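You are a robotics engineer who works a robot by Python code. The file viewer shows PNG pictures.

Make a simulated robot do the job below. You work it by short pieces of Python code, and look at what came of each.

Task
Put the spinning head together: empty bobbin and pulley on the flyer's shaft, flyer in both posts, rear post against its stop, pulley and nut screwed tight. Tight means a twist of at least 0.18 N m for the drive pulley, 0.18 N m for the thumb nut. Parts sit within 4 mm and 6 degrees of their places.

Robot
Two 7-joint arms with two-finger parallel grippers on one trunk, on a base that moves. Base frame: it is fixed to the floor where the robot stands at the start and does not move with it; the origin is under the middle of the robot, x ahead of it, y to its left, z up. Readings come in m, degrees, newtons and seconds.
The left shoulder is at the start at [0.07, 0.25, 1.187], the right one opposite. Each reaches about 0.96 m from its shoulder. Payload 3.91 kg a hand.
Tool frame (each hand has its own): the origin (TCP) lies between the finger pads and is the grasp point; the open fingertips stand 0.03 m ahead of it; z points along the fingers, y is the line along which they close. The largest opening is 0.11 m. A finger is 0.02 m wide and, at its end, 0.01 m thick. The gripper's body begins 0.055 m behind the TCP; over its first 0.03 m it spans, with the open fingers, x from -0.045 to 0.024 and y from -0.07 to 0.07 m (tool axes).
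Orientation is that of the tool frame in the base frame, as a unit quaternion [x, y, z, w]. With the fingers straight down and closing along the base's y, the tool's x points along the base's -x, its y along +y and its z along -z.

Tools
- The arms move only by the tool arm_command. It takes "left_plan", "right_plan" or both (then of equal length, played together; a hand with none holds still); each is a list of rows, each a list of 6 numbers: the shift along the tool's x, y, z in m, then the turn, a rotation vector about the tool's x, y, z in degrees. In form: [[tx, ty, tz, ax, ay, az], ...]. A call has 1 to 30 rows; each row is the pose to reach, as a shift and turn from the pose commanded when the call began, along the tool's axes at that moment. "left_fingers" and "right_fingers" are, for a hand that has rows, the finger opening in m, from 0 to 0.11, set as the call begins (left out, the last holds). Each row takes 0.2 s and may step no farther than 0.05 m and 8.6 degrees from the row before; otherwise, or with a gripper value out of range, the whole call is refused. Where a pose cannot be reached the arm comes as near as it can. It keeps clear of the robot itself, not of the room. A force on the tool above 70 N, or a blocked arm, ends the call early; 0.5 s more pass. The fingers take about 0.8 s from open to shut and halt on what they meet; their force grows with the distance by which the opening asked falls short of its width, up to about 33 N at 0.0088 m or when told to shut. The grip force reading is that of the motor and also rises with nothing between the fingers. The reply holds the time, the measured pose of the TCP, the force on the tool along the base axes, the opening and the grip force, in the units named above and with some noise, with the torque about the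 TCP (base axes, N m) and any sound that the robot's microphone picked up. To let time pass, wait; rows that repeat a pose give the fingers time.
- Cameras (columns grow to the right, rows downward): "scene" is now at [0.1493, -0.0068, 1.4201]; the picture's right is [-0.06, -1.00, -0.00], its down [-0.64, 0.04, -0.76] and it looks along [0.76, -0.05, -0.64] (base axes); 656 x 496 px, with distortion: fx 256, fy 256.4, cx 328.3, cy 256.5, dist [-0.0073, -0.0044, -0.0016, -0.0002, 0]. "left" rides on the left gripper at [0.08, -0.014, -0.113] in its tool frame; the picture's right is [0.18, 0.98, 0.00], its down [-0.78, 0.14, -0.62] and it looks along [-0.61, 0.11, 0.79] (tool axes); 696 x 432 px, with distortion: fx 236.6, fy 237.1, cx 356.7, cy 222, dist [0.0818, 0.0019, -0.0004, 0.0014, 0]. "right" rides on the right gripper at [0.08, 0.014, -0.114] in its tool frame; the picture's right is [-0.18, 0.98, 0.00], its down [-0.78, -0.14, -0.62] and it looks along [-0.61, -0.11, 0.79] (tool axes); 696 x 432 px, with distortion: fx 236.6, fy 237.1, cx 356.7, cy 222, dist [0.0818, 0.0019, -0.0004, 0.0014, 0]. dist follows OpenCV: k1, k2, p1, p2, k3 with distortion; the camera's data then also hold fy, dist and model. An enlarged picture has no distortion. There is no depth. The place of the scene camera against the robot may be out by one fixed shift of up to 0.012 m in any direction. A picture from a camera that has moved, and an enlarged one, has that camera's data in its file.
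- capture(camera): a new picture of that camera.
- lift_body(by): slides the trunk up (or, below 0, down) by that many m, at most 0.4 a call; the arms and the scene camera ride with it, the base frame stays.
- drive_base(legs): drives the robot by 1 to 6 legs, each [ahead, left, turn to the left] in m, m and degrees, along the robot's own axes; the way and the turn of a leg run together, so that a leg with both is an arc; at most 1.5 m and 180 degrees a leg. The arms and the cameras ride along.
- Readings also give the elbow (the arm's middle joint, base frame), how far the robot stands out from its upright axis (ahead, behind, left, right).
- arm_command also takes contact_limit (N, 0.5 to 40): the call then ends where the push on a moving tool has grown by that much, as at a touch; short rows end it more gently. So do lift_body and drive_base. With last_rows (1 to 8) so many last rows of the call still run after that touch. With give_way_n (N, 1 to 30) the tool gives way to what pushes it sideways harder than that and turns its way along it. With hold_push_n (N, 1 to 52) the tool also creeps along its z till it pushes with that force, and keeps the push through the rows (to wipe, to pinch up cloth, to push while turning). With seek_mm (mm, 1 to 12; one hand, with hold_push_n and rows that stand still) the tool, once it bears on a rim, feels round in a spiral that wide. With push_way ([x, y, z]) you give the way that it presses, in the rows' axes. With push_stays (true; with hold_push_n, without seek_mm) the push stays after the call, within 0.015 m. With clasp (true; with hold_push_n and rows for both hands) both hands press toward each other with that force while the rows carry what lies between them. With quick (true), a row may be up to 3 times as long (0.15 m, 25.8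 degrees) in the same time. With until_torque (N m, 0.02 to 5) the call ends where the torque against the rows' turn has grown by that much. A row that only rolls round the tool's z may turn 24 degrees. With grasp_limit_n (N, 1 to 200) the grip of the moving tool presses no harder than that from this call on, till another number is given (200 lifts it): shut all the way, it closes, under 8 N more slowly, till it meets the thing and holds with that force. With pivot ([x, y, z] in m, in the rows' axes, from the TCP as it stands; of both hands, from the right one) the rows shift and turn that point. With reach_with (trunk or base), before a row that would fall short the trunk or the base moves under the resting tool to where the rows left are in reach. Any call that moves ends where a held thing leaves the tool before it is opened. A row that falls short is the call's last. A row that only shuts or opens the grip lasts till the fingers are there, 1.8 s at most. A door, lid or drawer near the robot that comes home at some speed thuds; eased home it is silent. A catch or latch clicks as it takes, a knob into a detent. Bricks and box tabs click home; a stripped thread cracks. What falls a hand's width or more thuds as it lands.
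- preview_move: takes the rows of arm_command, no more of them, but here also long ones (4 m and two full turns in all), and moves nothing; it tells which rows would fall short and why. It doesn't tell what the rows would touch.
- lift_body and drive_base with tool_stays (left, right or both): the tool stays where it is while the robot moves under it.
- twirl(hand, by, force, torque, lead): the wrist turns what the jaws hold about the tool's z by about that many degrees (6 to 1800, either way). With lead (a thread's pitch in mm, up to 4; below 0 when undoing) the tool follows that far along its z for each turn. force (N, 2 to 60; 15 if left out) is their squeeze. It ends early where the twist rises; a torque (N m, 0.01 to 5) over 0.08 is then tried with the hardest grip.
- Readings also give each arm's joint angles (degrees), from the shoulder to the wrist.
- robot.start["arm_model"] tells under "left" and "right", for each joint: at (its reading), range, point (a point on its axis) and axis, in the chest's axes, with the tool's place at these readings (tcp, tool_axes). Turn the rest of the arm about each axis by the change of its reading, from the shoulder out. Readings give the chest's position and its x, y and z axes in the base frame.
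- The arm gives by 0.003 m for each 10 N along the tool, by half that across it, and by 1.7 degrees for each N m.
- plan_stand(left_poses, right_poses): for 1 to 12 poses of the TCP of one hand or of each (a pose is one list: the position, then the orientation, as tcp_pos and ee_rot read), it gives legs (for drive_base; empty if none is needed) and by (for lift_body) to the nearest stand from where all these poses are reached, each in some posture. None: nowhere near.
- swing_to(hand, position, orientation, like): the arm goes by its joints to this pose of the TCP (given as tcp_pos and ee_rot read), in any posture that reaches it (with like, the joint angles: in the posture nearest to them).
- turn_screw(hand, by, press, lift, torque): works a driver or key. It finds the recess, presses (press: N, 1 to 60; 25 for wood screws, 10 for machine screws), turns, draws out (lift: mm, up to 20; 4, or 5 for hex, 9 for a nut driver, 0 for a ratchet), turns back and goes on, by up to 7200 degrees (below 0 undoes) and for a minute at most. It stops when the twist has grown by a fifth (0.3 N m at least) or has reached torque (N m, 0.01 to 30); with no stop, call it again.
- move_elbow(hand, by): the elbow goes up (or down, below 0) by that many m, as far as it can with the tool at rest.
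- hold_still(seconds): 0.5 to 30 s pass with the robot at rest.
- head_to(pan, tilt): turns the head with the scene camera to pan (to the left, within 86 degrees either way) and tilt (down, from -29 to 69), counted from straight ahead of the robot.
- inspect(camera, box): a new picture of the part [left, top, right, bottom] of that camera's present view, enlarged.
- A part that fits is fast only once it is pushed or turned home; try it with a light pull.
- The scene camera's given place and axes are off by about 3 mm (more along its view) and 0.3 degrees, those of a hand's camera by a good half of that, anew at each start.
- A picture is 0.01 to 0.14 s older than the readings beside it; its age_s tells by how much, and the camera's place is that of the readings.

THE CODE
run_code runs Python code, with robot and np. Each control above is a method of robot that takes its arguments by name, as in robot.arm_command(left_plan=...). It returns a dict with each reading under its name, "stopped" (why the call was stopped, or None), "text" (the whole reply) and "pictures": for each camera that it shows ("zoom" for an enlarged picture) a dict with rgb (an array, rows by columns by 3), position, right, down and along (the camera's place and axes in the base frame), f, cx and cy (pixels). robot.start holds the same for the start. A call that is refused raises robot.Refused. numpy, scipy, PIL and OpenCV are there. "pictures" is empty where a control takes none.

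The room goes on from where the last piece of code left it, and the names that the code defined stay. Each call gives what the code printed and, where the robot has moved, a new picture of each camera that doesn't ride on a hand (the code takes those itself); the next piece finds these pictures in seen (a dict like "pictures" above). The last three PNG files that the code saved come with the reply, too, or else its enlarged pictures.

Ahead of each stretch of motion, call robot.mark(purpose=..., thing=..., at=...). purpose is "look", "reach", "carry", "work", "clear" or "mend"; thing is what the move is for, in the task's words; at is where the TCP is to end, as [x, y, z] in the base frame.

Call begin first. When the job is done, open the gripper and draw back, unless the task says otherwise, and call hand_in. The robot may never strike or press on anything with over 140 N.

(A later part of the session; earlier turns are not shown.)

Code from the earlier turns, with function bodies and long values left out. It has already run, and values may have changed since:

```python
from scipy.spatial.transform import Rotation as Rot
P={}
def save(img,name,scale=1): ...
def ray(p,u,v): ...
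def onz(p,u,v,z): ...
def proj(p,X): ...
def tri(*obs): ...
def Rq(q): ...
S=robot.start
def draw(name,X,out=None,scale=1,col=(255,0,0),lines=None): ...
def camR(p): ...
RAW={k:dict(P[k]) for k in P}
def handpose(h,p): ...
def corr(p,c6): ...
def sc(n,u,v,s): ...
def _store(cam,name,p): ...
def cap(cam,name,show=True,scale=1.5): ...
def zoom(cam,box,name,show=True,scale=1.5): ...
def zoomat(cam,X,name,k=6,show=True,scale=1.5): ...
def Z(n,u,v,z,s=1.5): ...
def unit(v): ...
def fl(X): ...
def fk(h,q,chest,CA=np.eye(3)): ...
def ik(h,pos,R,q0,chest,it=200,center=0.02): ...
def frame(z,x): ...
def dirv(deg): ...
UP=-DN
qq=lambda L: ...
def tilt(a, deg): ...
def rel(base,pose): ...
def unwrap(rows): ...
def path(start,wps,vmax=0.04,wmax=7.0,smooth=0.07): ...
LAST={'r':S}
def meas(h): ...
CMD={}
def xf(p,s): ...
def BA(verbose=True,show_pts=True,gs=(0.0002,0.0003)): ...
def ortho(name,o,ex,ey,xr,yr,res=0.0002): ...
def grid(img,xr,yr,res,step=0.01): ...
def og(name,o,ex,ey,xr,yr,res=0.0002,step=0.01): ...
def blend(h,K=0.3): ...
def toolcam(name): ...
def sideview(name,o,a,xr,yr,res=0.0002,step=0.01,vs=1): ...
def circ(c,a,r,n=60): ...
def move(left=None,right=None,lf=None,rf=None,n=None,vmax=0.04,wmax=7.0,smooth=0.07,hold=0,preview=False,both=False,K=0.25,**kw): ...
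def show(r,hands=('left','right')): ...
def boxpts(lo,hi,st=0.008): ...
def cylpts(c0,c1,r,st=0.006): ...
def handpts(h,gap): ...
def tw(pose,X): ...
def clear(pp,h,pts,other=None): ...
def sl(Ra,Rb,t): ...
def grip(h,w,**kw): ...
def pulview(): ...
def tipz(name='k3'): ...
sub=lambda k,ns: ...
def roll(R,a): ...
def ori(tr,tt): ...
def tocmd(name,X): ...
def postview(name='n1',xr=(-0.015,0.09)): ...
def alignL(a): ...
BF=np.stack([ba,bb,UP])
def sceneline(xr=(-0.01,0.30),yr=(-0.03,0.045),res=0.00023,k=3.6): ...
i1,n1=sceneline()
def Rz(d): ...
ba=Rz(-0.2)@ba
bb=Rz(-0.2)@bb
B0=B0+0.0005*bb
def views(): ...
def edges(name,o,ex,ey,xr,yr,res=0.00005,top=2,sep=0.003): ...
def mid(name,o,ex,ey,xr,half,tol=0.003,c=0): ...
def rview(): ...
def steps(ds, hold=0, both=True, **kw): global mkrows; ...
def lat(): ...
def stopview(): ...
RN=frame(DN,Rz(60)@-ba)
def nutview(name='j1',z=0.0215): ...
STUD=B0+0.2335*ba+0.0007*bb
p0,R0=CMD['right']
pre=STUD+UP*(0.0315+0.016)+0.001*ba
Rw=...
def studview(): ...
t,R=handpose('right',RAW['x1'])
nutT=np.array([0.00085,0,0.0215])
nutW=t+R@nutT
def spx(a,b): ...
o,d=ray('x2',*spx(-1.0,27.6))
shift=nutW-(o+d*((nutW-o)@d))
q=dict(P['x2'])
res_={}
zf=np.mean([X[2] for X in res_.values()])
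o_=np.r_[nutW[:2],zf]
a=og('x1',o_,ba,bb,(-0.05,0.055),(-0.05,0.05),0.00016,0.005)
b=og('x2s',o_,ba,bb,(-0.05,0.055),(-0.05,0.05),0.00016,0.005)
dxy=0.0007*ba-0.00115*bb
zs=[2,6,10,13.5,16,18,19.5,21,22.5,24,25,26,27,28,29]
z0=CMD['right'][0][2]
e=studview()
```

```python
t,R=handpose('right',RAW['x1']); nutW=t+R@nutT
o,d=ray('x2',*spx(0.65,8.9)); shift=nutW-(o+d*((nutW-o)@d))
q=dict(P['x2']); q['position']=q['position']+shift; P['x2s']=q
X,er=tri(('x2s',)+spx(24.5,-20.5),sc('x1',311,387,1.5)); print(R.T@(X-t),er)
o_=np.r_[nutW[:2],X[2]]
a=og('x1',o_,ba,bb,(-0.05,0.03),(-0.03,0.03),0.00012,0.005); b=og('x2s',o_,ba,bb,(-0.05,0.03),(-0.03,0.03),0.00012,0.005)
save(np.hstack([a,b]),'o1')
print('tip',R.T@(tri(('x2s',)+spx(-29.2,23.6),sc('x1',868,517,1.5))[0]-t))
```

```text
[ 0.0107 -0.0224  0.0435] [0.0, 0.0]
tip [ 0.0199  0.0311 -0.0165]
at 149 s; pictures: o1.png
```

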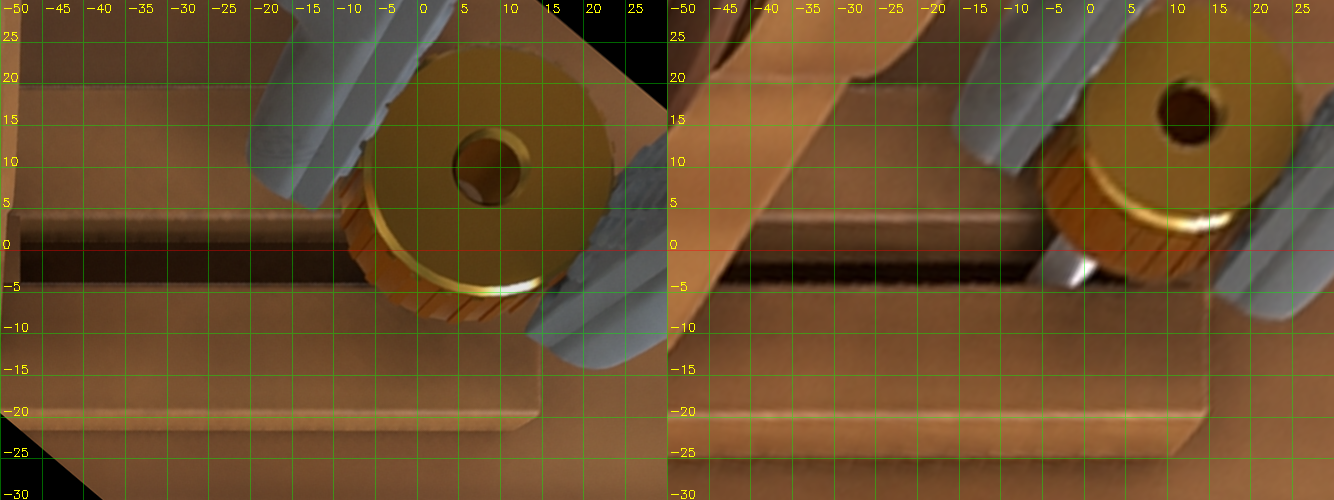

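```python
dxy=-0.00058*e-0.00015*CMD['right'][1][:,0]
zs=[0,0,0.8,1.6,2.6,3.8,5,6.2,7.2,8.2,9.2,10.2]
z0=CMD['right'][0][2]
r=steps({'right':[dxy-z/1000*UP for z in zs]},contact_limit=3.5,both=False)
print(z0-CMD['right'][0][2])
e=studview()
```

```text
t 150.8 stopped: stopped in row 9 (right hand): the force on the tool changed by as much as was asked; the commanded pose now lies on the row's line, as far along as the tool got
  right pos [ 0.746  -0.2489  0.9595] rd [0.7441, -0.2486, 0.9595] F [0.5, 0.2, -0.8] T [0.04, 0.02, 0.01] gap 0.0251 32.3 q [  96.   52. -109.  106.  -90.   75. -102.] el [0.5131, -0.5243, 1.2465]
     err mm [ 0.86 -1.27  0.02] deg [-0.05 -0.01 -0.03]
  extra {"right joints allow a turn about the tool's z of": [270.0, -70.0]}
0.0023111850938295486
at 151 s; pictures: scene, x1t_d.png, o1.png
```

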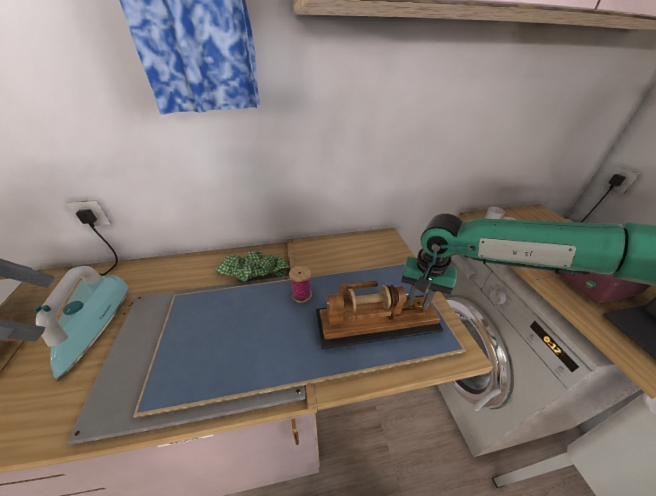

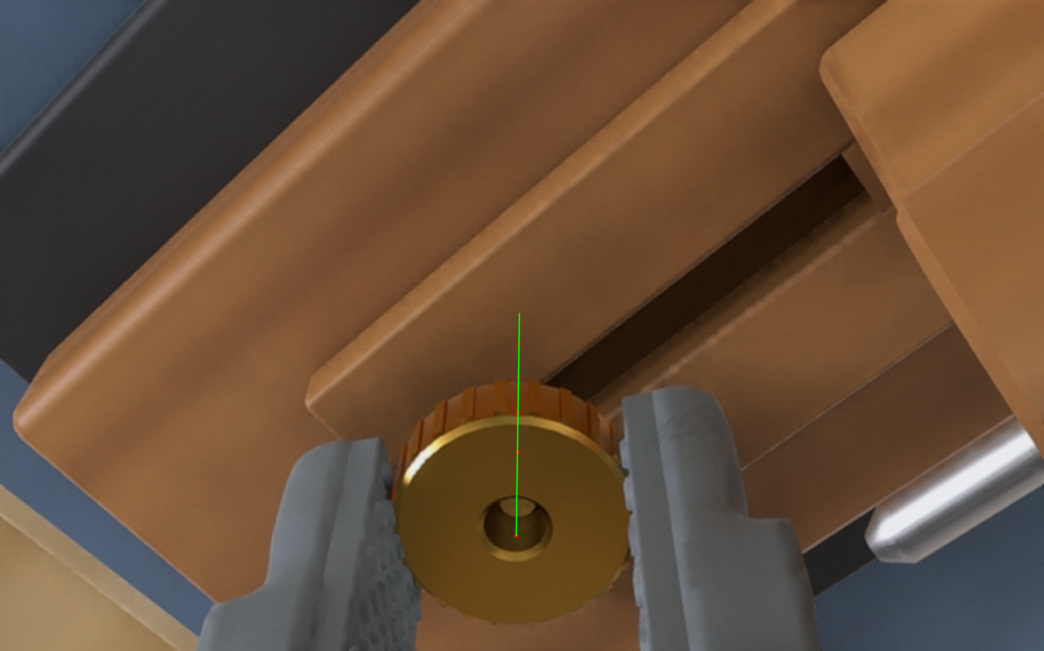

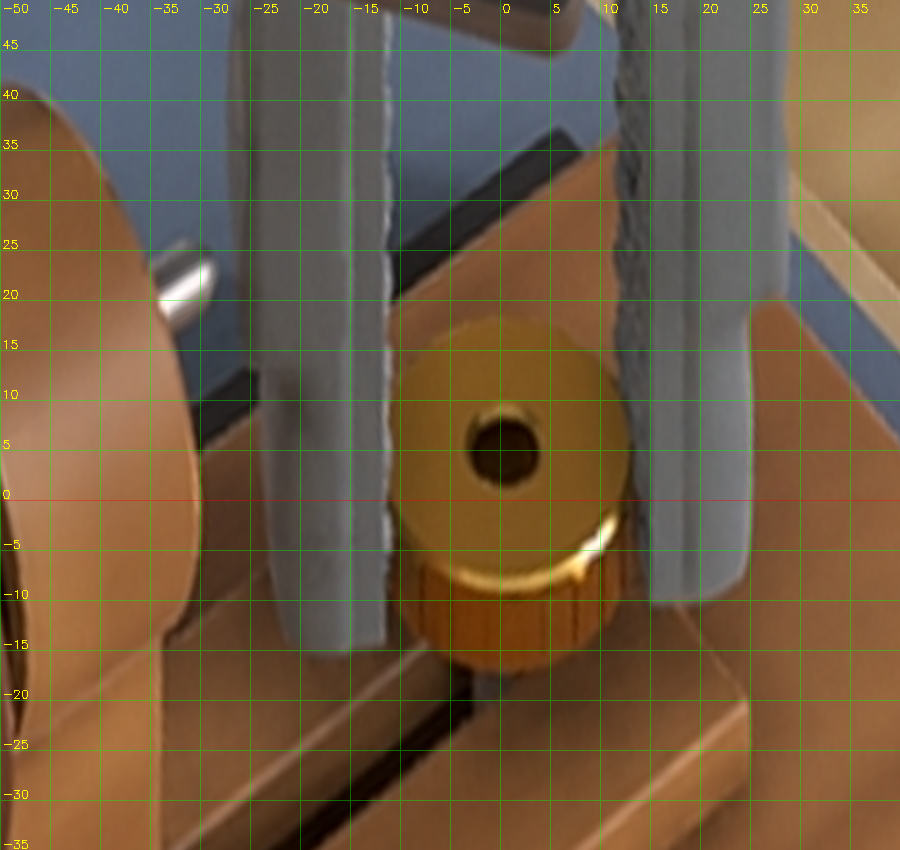

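```python
def nutstate():
    zoom('right',[320,170,390,214],'y1',show=False); P['y1t']=toolcam('y1')
    zoom('right',[296,150,412,222],'y1',show=False); P['y1t']=toolcam('y1')
    a=og('y1t',np.array([0,0,0.0215]),np.array([0,1.,0]),np.array([1.,0,0]),(-0.02,0.02),(-0.018,0.027),0.0001,0.005)
    zoomat('scene',STUD+0.025*UP,'x2',k=6,show=False)
    b=og('x2',STUD,e,UP,(-0.04,0.03),(-0.03,0.015),0.0001,0.005); n=min(len(a),len(b))
    return np.hstack([a[:n],b[:n]])
def rollrows(angs,dz0=0,lead=0.001,c=(0,0),dxy=(0,0)):
    rows=[]
    for a in angs:
        cc=np.array([c[0],c[1],0]); s=cc-Rz(a)@cc
        rows.append([float(s[0]+dxy[0]),float(s[1]+dxy[1]),float(dz0+lead*a/360),0,0,float(a)])
    return rows
def doroll(rows,quiet=False,**kw):
    p0,R0=CMD['right']; r=robot.arm_command(right_plan=rows,**kw); a=rows[-1][5]; sh=np.array(rows[-1][:3])
    if r['stopped']:
        am=np.degrees(Rot.from_matrix(R0.T@Rq(r['right_ee_rot'])).as_rotvec()[2]); am=(am+20)%360-20 if a>0 else (am-20)%-360+20
        sh=np.array(min(rows,key=lambda w:abs(w[5]-am))[:3]); a=am
    CMD['right']=(p0+R0@sh,roll(R0,a)); LAST['r']=r
    print('roll %.0f'%a,r['stopped'],'z',r['right_tcp_pos'],'F',r['right_wrist_force'],'T',r['right_torque'],'gap',r['right_finger_gap'],'j7',r['right_joint angles'][6],{k:v for k,v in r.items() if k not in S and 'joints allow' not in k and not k.startswith('left')})
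    return r
s0=nutstate()
robot.mark(purpose='work',thing='thumb nut',at=[float(v) for v in CMD['right'][0]-0.008*UP])
r=doroll(rollrows([0]+list(np.linspace(20,240,12)),dz0=0.0008,c=(0.00085,0)),until_torque=0.12)
s1=nutstate(); save(np.vstack([s0,s1]),'o1')
```

```text
roll 240 None z [0.7441, -0.2467, 0.9535] F [1.5, -1.9, -3.7] T [-0.03, -0.05, 0.01] gap 0.0246 j7 138.5 {}
at 154 s; pictures: scene, o1.png
```

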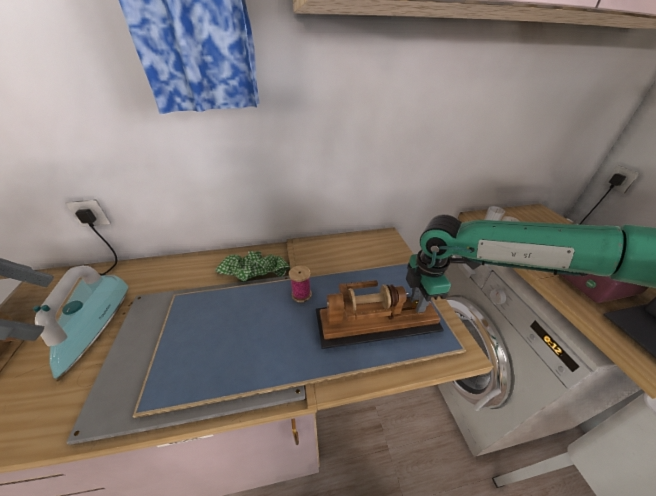

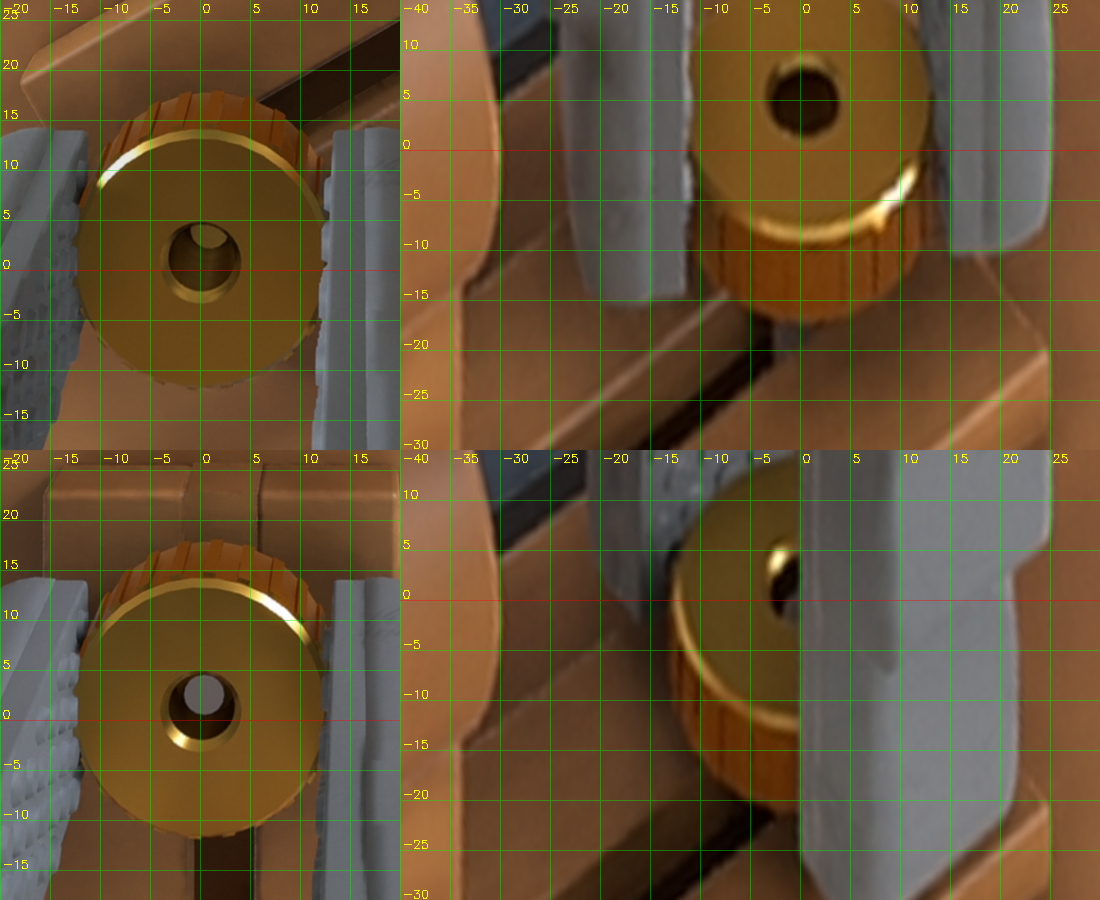

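```python
def fing(w,**kw):
    r=robot.arm_command(right_plan=[[0]*6],right_fingers=w,**kw); LAST['r']=r
    print('  fingers',r['right_finger_gap'],r['right_gripper_force'],r.get('right_mean force'),r['right_torque'],r['stopped']); return r
fing(0.031)
s0=nutstate(); save(s0,'o1')
```

```text
fingers 0.0307 0.0 [0.48, -0.7, -1.25] [-0.03, 0.0, 0.01] None
at 155 s; pictures: scene, o1.png
```

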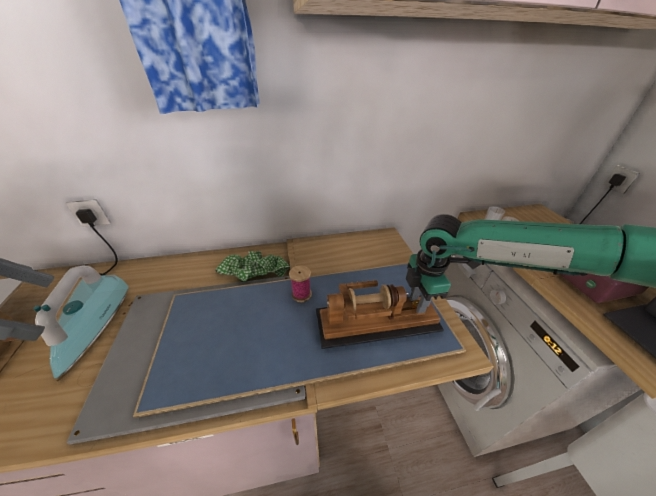

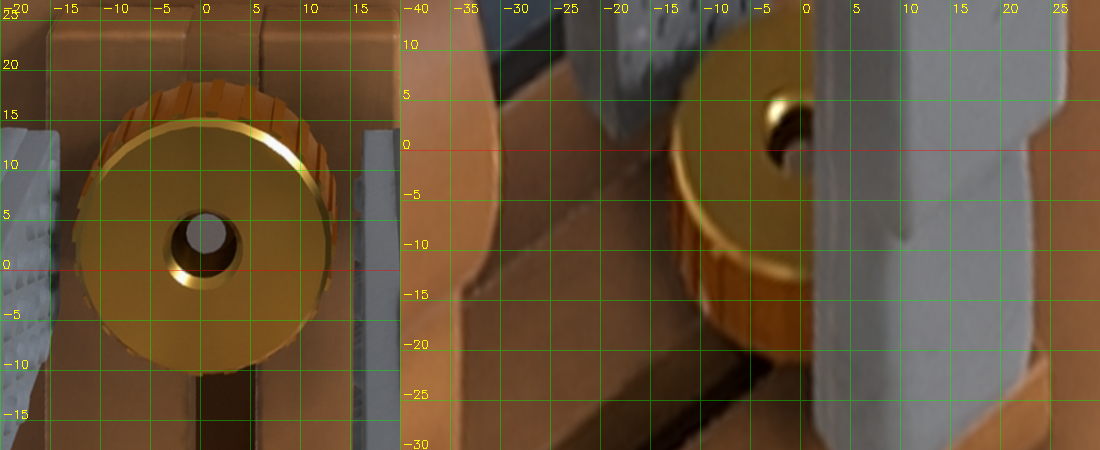

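```python
r=doroll(rollrows([0]+list(np.linspace(-23.3,-280,12)),dz0=0.0009,lead=0,dxy=(0.00155,0.00015)))
s0=nutstate(); save(s0,'o1'); zoom('right',[250,105,470,242],'y2',scale=1.3)
```

```text
roll -280 None z [0.7445, -0.2479, 0.955] F [-0.6, -0.1, 0.5] T [0.02, -0.02, 0.03] gap 0.0307 j7 -141.9 {}
at 158 s; pictures: scene, o1.png, y2.png
```

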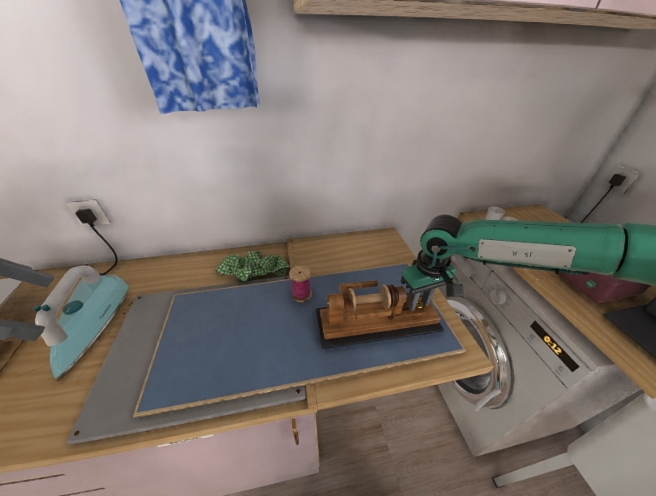

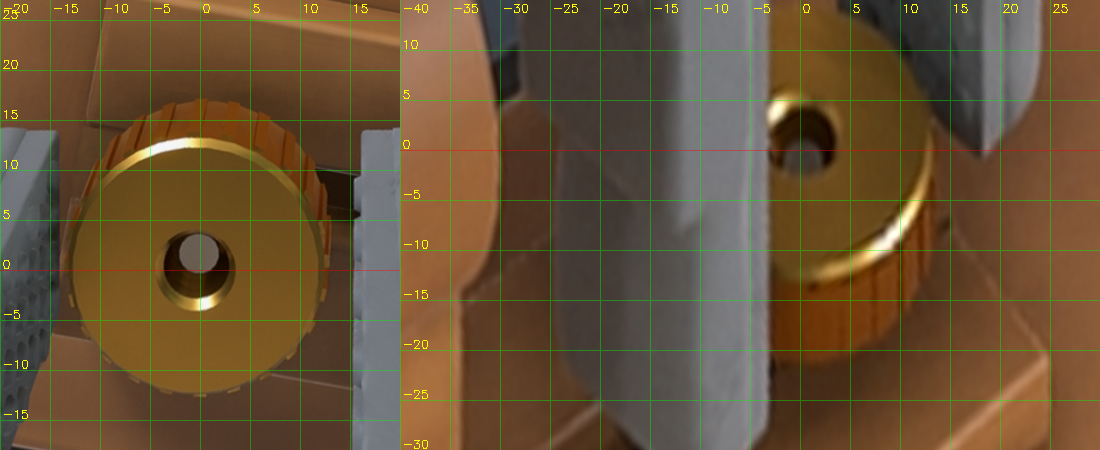

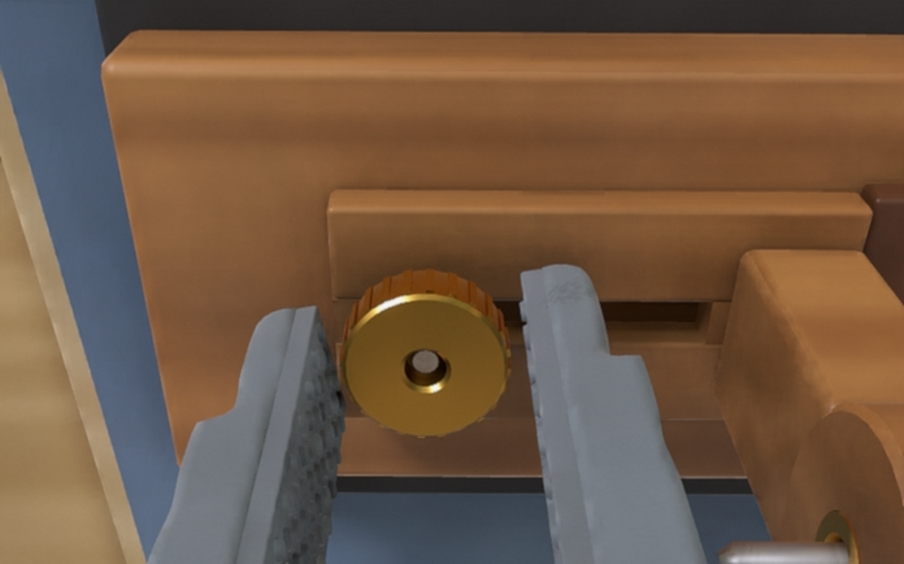

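```python
fing(0.0,grasp_limit_n=14)
r=doroll(rollrows(np.linspace(23.3,280,12),dxy=(0,-0.0002)),until_torque=0.12)
s1=nutstate(); save(np.vstack([s0,s1]),'o1')
```

```text
fingers 0.0258 12.3 [-0.13, -0.2, -0.04] [0.04, -0.02, -0.01] None
roll 280 None z [0.7443, -0.2475, 0.9553] F [0.1, -2.4, 0.3] T [-0.02, -0.01, 0.02] gap 0.0257 j7 138.5 {}
at 161 s; pictures: scene, o1.png
```

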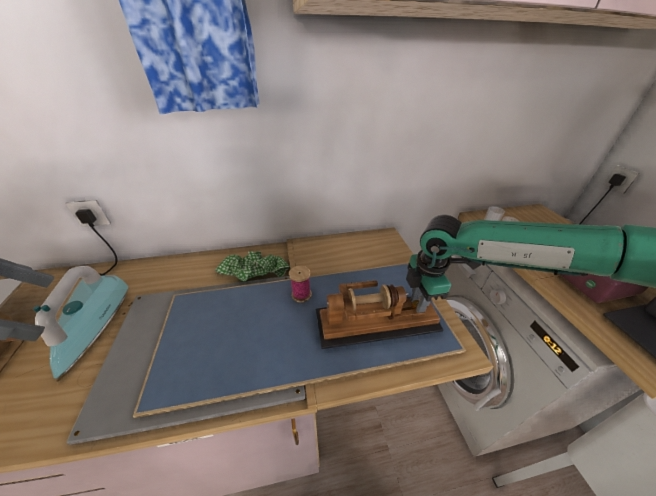

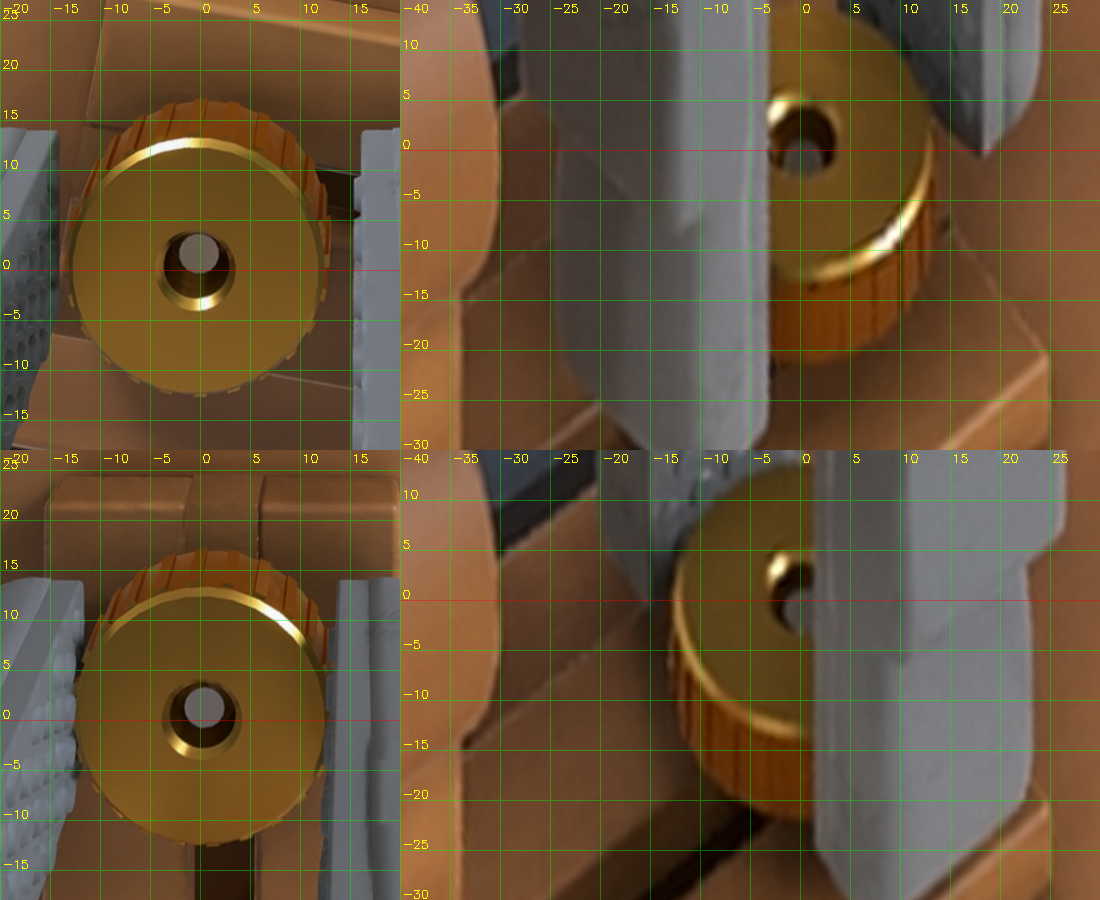

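```python
def stroke(dxy=(0,0),dz=0):
    fing(0.031)
    r=doroll(rollrows(np.linspace(-23.3,-280,12),lead=0,dxy=dxy,dz0=dz))
    im=nutstate()[:,:400]
    if r['stopped'] or np.linalg.norm(r['right_wrist_force'])>3: return 'check',im
    fing(0.0,grasp_limit_n=14)
    r=doroll(rollrows(np.linspace(23.3,280,12)),until_torque=0.12)
    if r['stopped'] or np.linalg.norm(r['right_wrist_force'])>5: return 'stop',im
    return None,im
ims=[]
for i in range(3):
    st,im=stroke(dxy=(0.0002,0) if i==0 else (0,0)); ims.append(im)
    if st: break
save(np.hstack(ims),'o2'); save(nutstate(),'o1')
```

```text
fingers 0.0309 0.0 [-0.14, -0.29, -0.66] [-0.02, -0.01, -0.02] None
roll -280 None z [0.7432, -0.2486, 0.9544] F [0.2, 0.0, -0.6] T [-0.01, 0.0, 0.02] gap 0.0309 j7 -141.6 {}
  fingers 0.0259 12.4 [0.34, 0.07, -0.1] [0.05, -0.01, 0.0] None
roll 280 None z [0.7438, -0.2471, 0.9537] F [4.4, -2.0, 0.6] T [0.04, -0.01, 0.01] gap 0.0255 j7 138.8 {}
  fingers 0.0305 0.0 [0.61, -0.14, -0.08] [0.0, 0.01, -0.03] None
roll -280 None z [0.7429, -0.2476, 0.9538] F [0.0, 0.8, -0.5] T [0.0, 0.0, 0.0] gap 0.0305 j7 -141.6 {}
  fingers 0.0249 12.7 [0.14, -0.82, 0.5] [0.03, 0.06, -0.02] None
roll 280 None z [0.7438, -0.2485, 0.9539] F [4.1, 1.8, 0.1] T [-0.04, -0.11, 0.02] gap 0.0249 j7 138.5 {}
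  fingers 0.031 0.0 [0.0, 0.18, -0.25] [-0.03, -0.01, -0.01] None
roll -280 None z [0.7436, -0.2488, 0.9523] F [-0.7, -0.4, 0.6] T [0.02, -0.01, 0.01] gap 0.031 j7 -141.6 {}
  fingers 0.0258 9.4 [-0.05, -0.51, -0.22] [0.02, 0.0, 0.05] None
roll 280 None z [0.7434, -0.2473, 0.9532] F [0.4, 4.0, 0.5] T [0.13, 0.0, 0.0] gap 0.0252 j7 138.8 {}
at 184 s; pictures: scene, o2.png, o1.png
```

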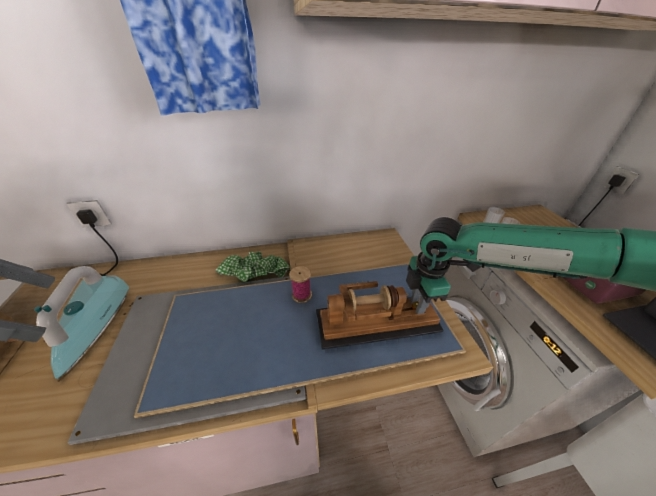

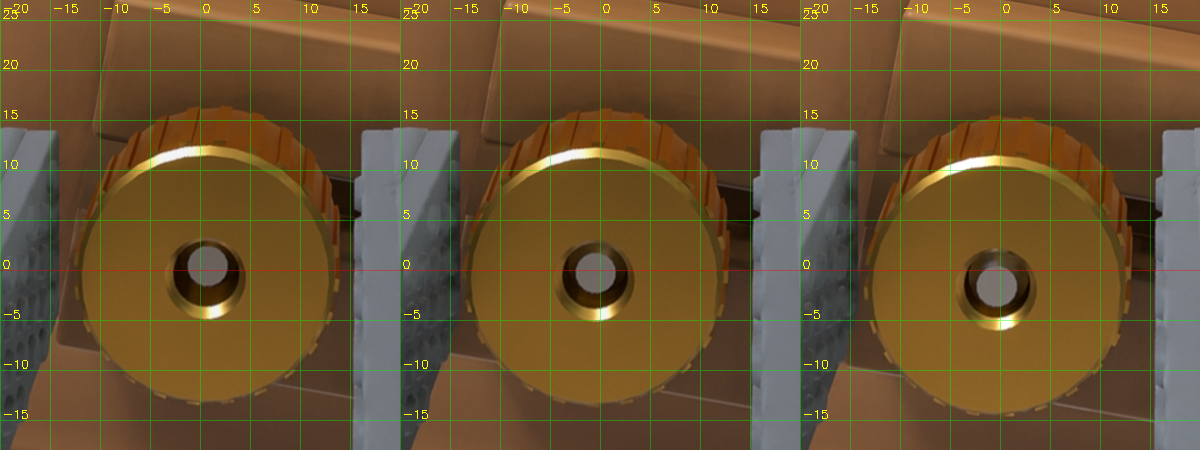

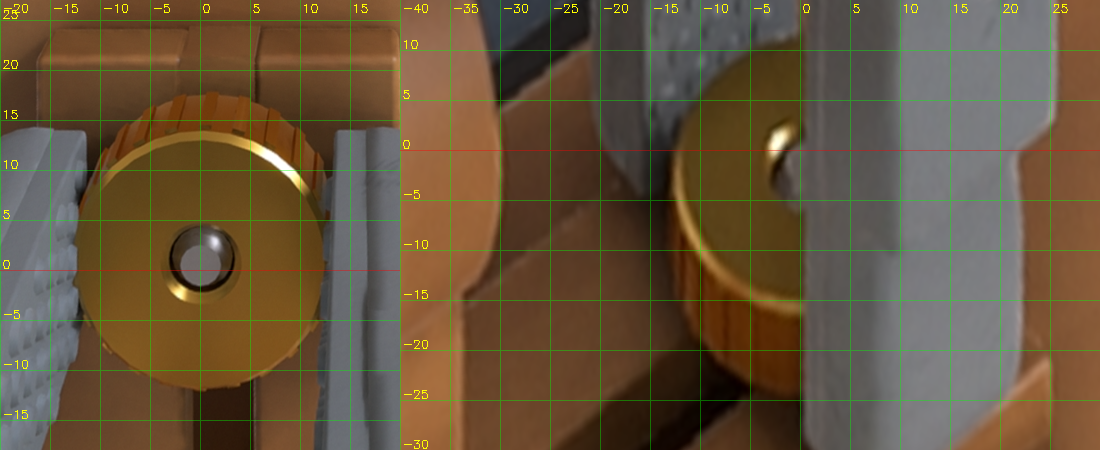

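```python
fing(0.031); s0=nutstate(); save(s0,'o1')
```

```text
fingers 0.0309 0.0 [0.13, 0.56, 0.3] [0.01, -0.02, 0.0] None
at 185 s; pictures: scene, o1.png
```

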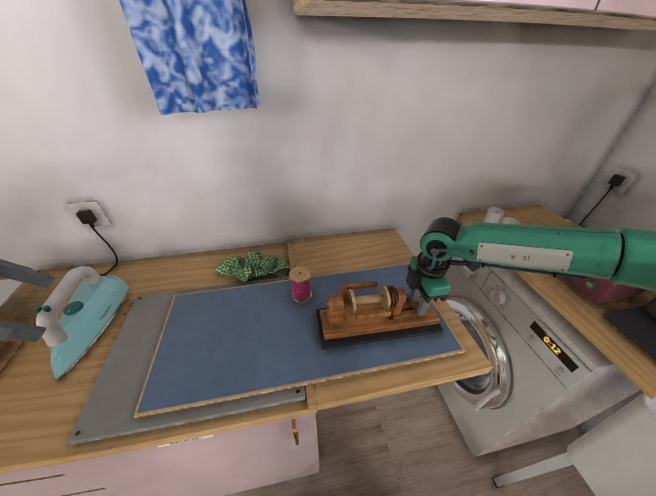

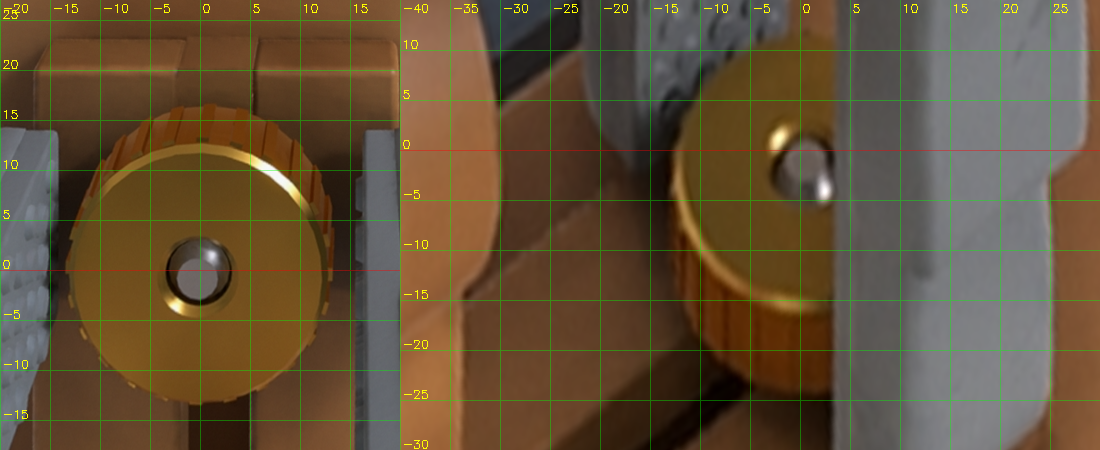

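```python
def stroke(dxy=(0,0),dz=0,opened=False):
    if not opened: fing(0.031)
    r=doroll(rollrows(np.linspace(-23.3,-280,12),lead=0,dxy=dxy,dz0=dz))
    im=nutstate()[:,:400]
    zoom('right',[250,105,500,260],'y2',scale=1.3)
    if r['stopped'] or np.linalg.norm(r['right_wrist_force'])>3: return 'check',im
    fing(0.0,grasp_limit_n=14)
    r=doroll(rollrows(np.linspace(20,280,14)),until_torque=0.12)
    if r['stopped'] or np.linalg.norm(r['right_wrist_force'])>6: return 'stop',im
    return None,im
ims=[]
for i in range(3):
    st,im=stroke(dxy=(0,-0.0004) if i==0 else (0,0),dz=-0.0009 if i==0 else 0,opened=(i==0)); ims.append(im)
    if st: break
save(np.hstack(ims),'o2'); save(nutstate(),'o1')
```

```text
roll -280 None z [0.7454, -0.2475, 0.9529] F [-0.6, -0.9, -0.2] T [0.02, -0.02, 0.04] gap 0.0309 j7 -141.6 {}
  fingers 0.0259 12.3 [-0.03, -0.78, 0.32] [-0.01, -0.03, 0.0] None
roll 280 None z [0.7436, -0.2469, 0.9517] F [1.0, 0.0, 1.7] T [0.04, 0.03, 0.05] gap 0.0253 j7 138.3 {}
  fingers 0.0315 0.0 [-0.03, 0.24, 0.69] [-0.02, 0.0, -0.02] None
roll -280 None z [0.7439, -0.2468, 0.9512] F [-0.7, 0.5, -0.4] T [0.01, 0.03, -0.04] gap 0.0315 j7 -141.6 {}
  fingers 0.0258 12.5 [0.25, -0.51, 0.25] [0.01, -0.02, -0.06] None
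roll 37 stopped in row 3 (right hand): the torque grew by the amount asked; the commanded pose is now the measured one z [0.744, -0.2478, 0.9503] F [-0.2, 0.0, -0.3] T [-0.03, -0.01, -0.04] gap 0.0253 j7 -104.6 {'stopped in row 3 (right hand)': 'the torque grew by the amount asked; the commanded pose is now the measured one'}
at 197 s; pictures: scene, y2.png, o2.png, o1.png
```

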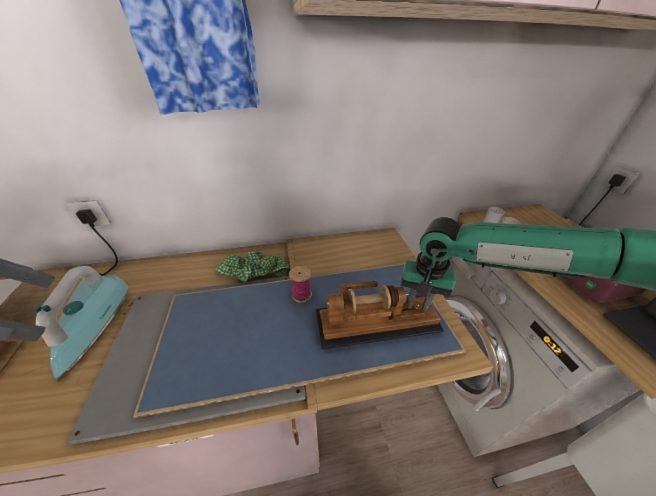

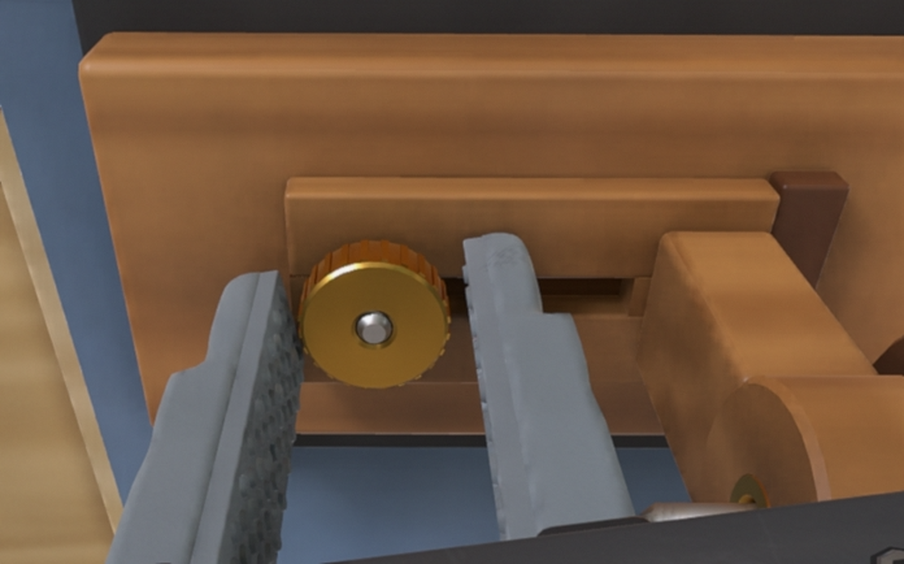

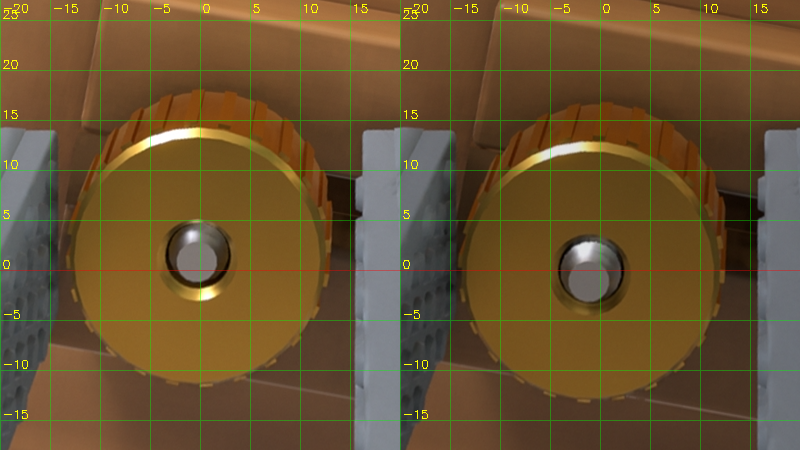

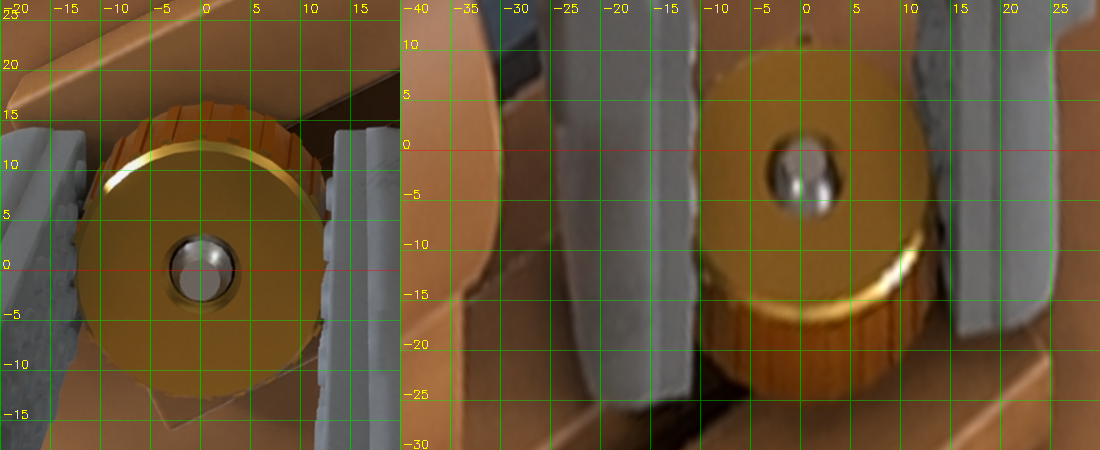

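```python
s0=nutstate()
fing(0.0,grasp_limit_n=200)
r=doroll(rollrows(np.linspace(2.5,75,30)),until_torque=0.3)
s1=nutstate(); save(np.vstack([s0,s1]),'o1')
```

```text
fingers 0.025 31.7 [0.15, -0.41, -0.05] [-0.02, -0.06, 0.02] None
roll 8 stopped in row 5 (right hand): the torque grew by the amount asked; the commanded pose is now the measured one z [0.7453, -0.2468, 0.9521] F [0.0, -2.3, -0.1] T [0.09, -0.09, -0.05] gap 0.025 j7 -96.2 {'stopped in row 5 (right hand)': 'the torque grew by the amount asked; the commanded pose is now the measured one'}
at 199 s; pictures: scene, o1.png
```

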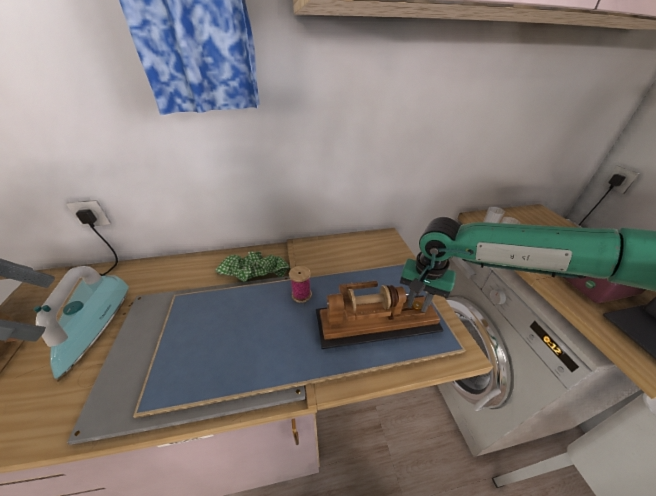

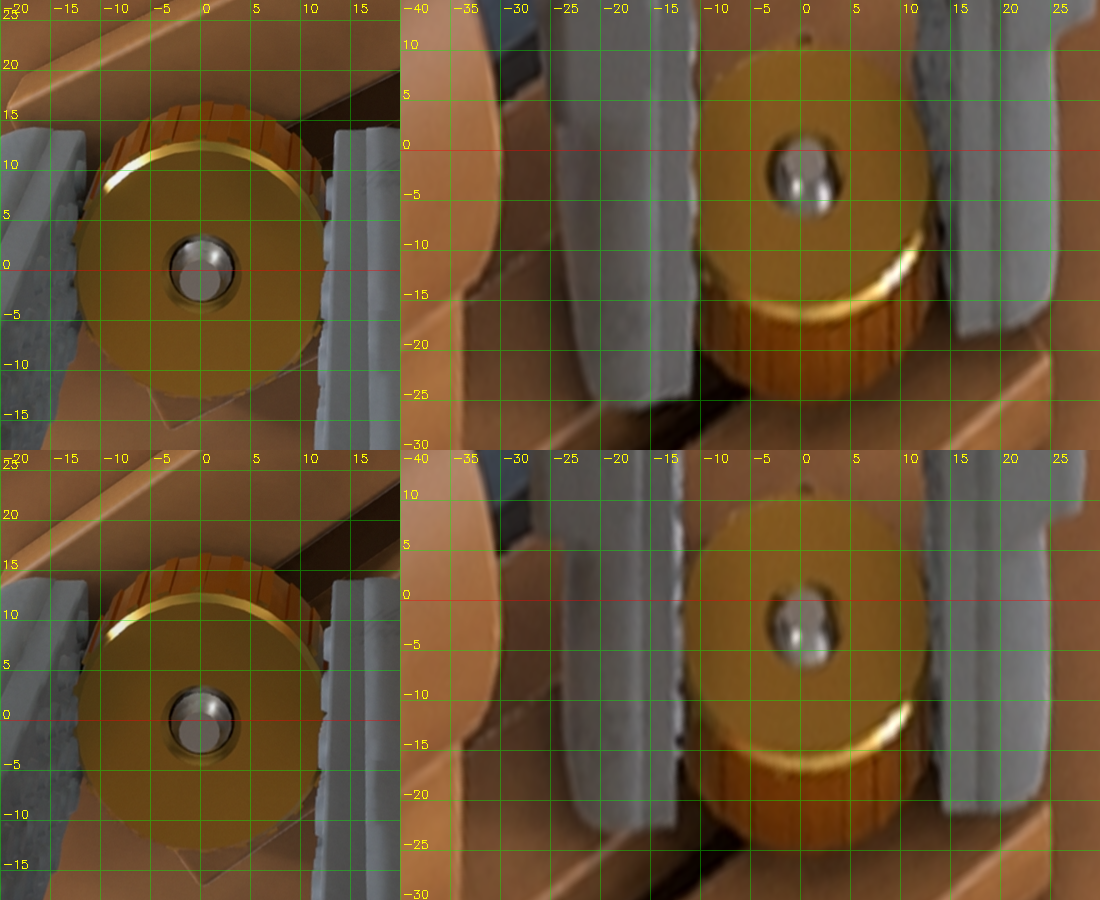

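```python
robot.mark(purpose='clear',thing='thumb nut',at=[0.66,-0.31,1.17])
fing(0.033)
show(LAST['r'],('right',)); blend('right',0.6)
p0,R0=CMD['right']
r=move(right=[(p0+[0,0,0.085]+0.004*ba,R0),(np.array([0.66,-0.31,1.17]),R0)],vmax=0.025,smooth=0.08)
zoomat('scene',B0+0.13*ba-0.02*UP,'z1',k=4.3,scale=2)
zoomat('right',B0+0.13*ba-0.02*UP,'z2',k=2.0,scale=2)
a=og('z1',B0,ba,n1,(-0.02,0.26),(-0.06,0.045),0.00021); b=stopview(); w=min(a.shape[1],b.shape[1]); save(np.vstack([a[:,:w],b[:,:w]]),'o1')
```

```text
fingers 0.0326 0.0 [-0.07, -0.19, 0.14] [0.01, -0.01, -0.02] None
t 200.6 stopped: None
  right pos [ 0.7446 -0.2475  0.9509] rd [0.7439, -0.2473, 0.9512] F [0.0, -0.6, -0.2] T [0.01, -0.01, -0.02] gap 0.0326 0.0 q [  94.   52. -108.  106.  -92.   75.  -96.] el [0.514, -0.5247, 1.2391]
     err mm [-0.18  0.89 -3.1 ] deg [-0.24  0.15  0.01]
  extra {'left_mean force': [-0.07, 0.13, -0.02], 'right_mean force': [-0.07, -0.19, 0.14], "right joints allow a turn about the tool's z of": [270.0, -70.0]}
t 203.4 stopped: None
  right pos [ 0.6616 -0.3092  1.1684] rd [0.6617, -0.3089, 1.1688] F [0.3, 0.6, -0.6] T [-0.01, -0.02, 0.0] gap 0.0326 0.1 q [115.  66. -98. 117. -75.  99. -99.] el [0.4111, -0.5784, 1.2968]
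     err mm [ 1.62  0.85 -1.6 ] deg [-0.01  0.09  0.04]
  extra {"right joints allow a turn about the tool's z of": [270.0, -70.0]}
at 203 s; pictures: scene, z1.png, z2.png, o1.png
```

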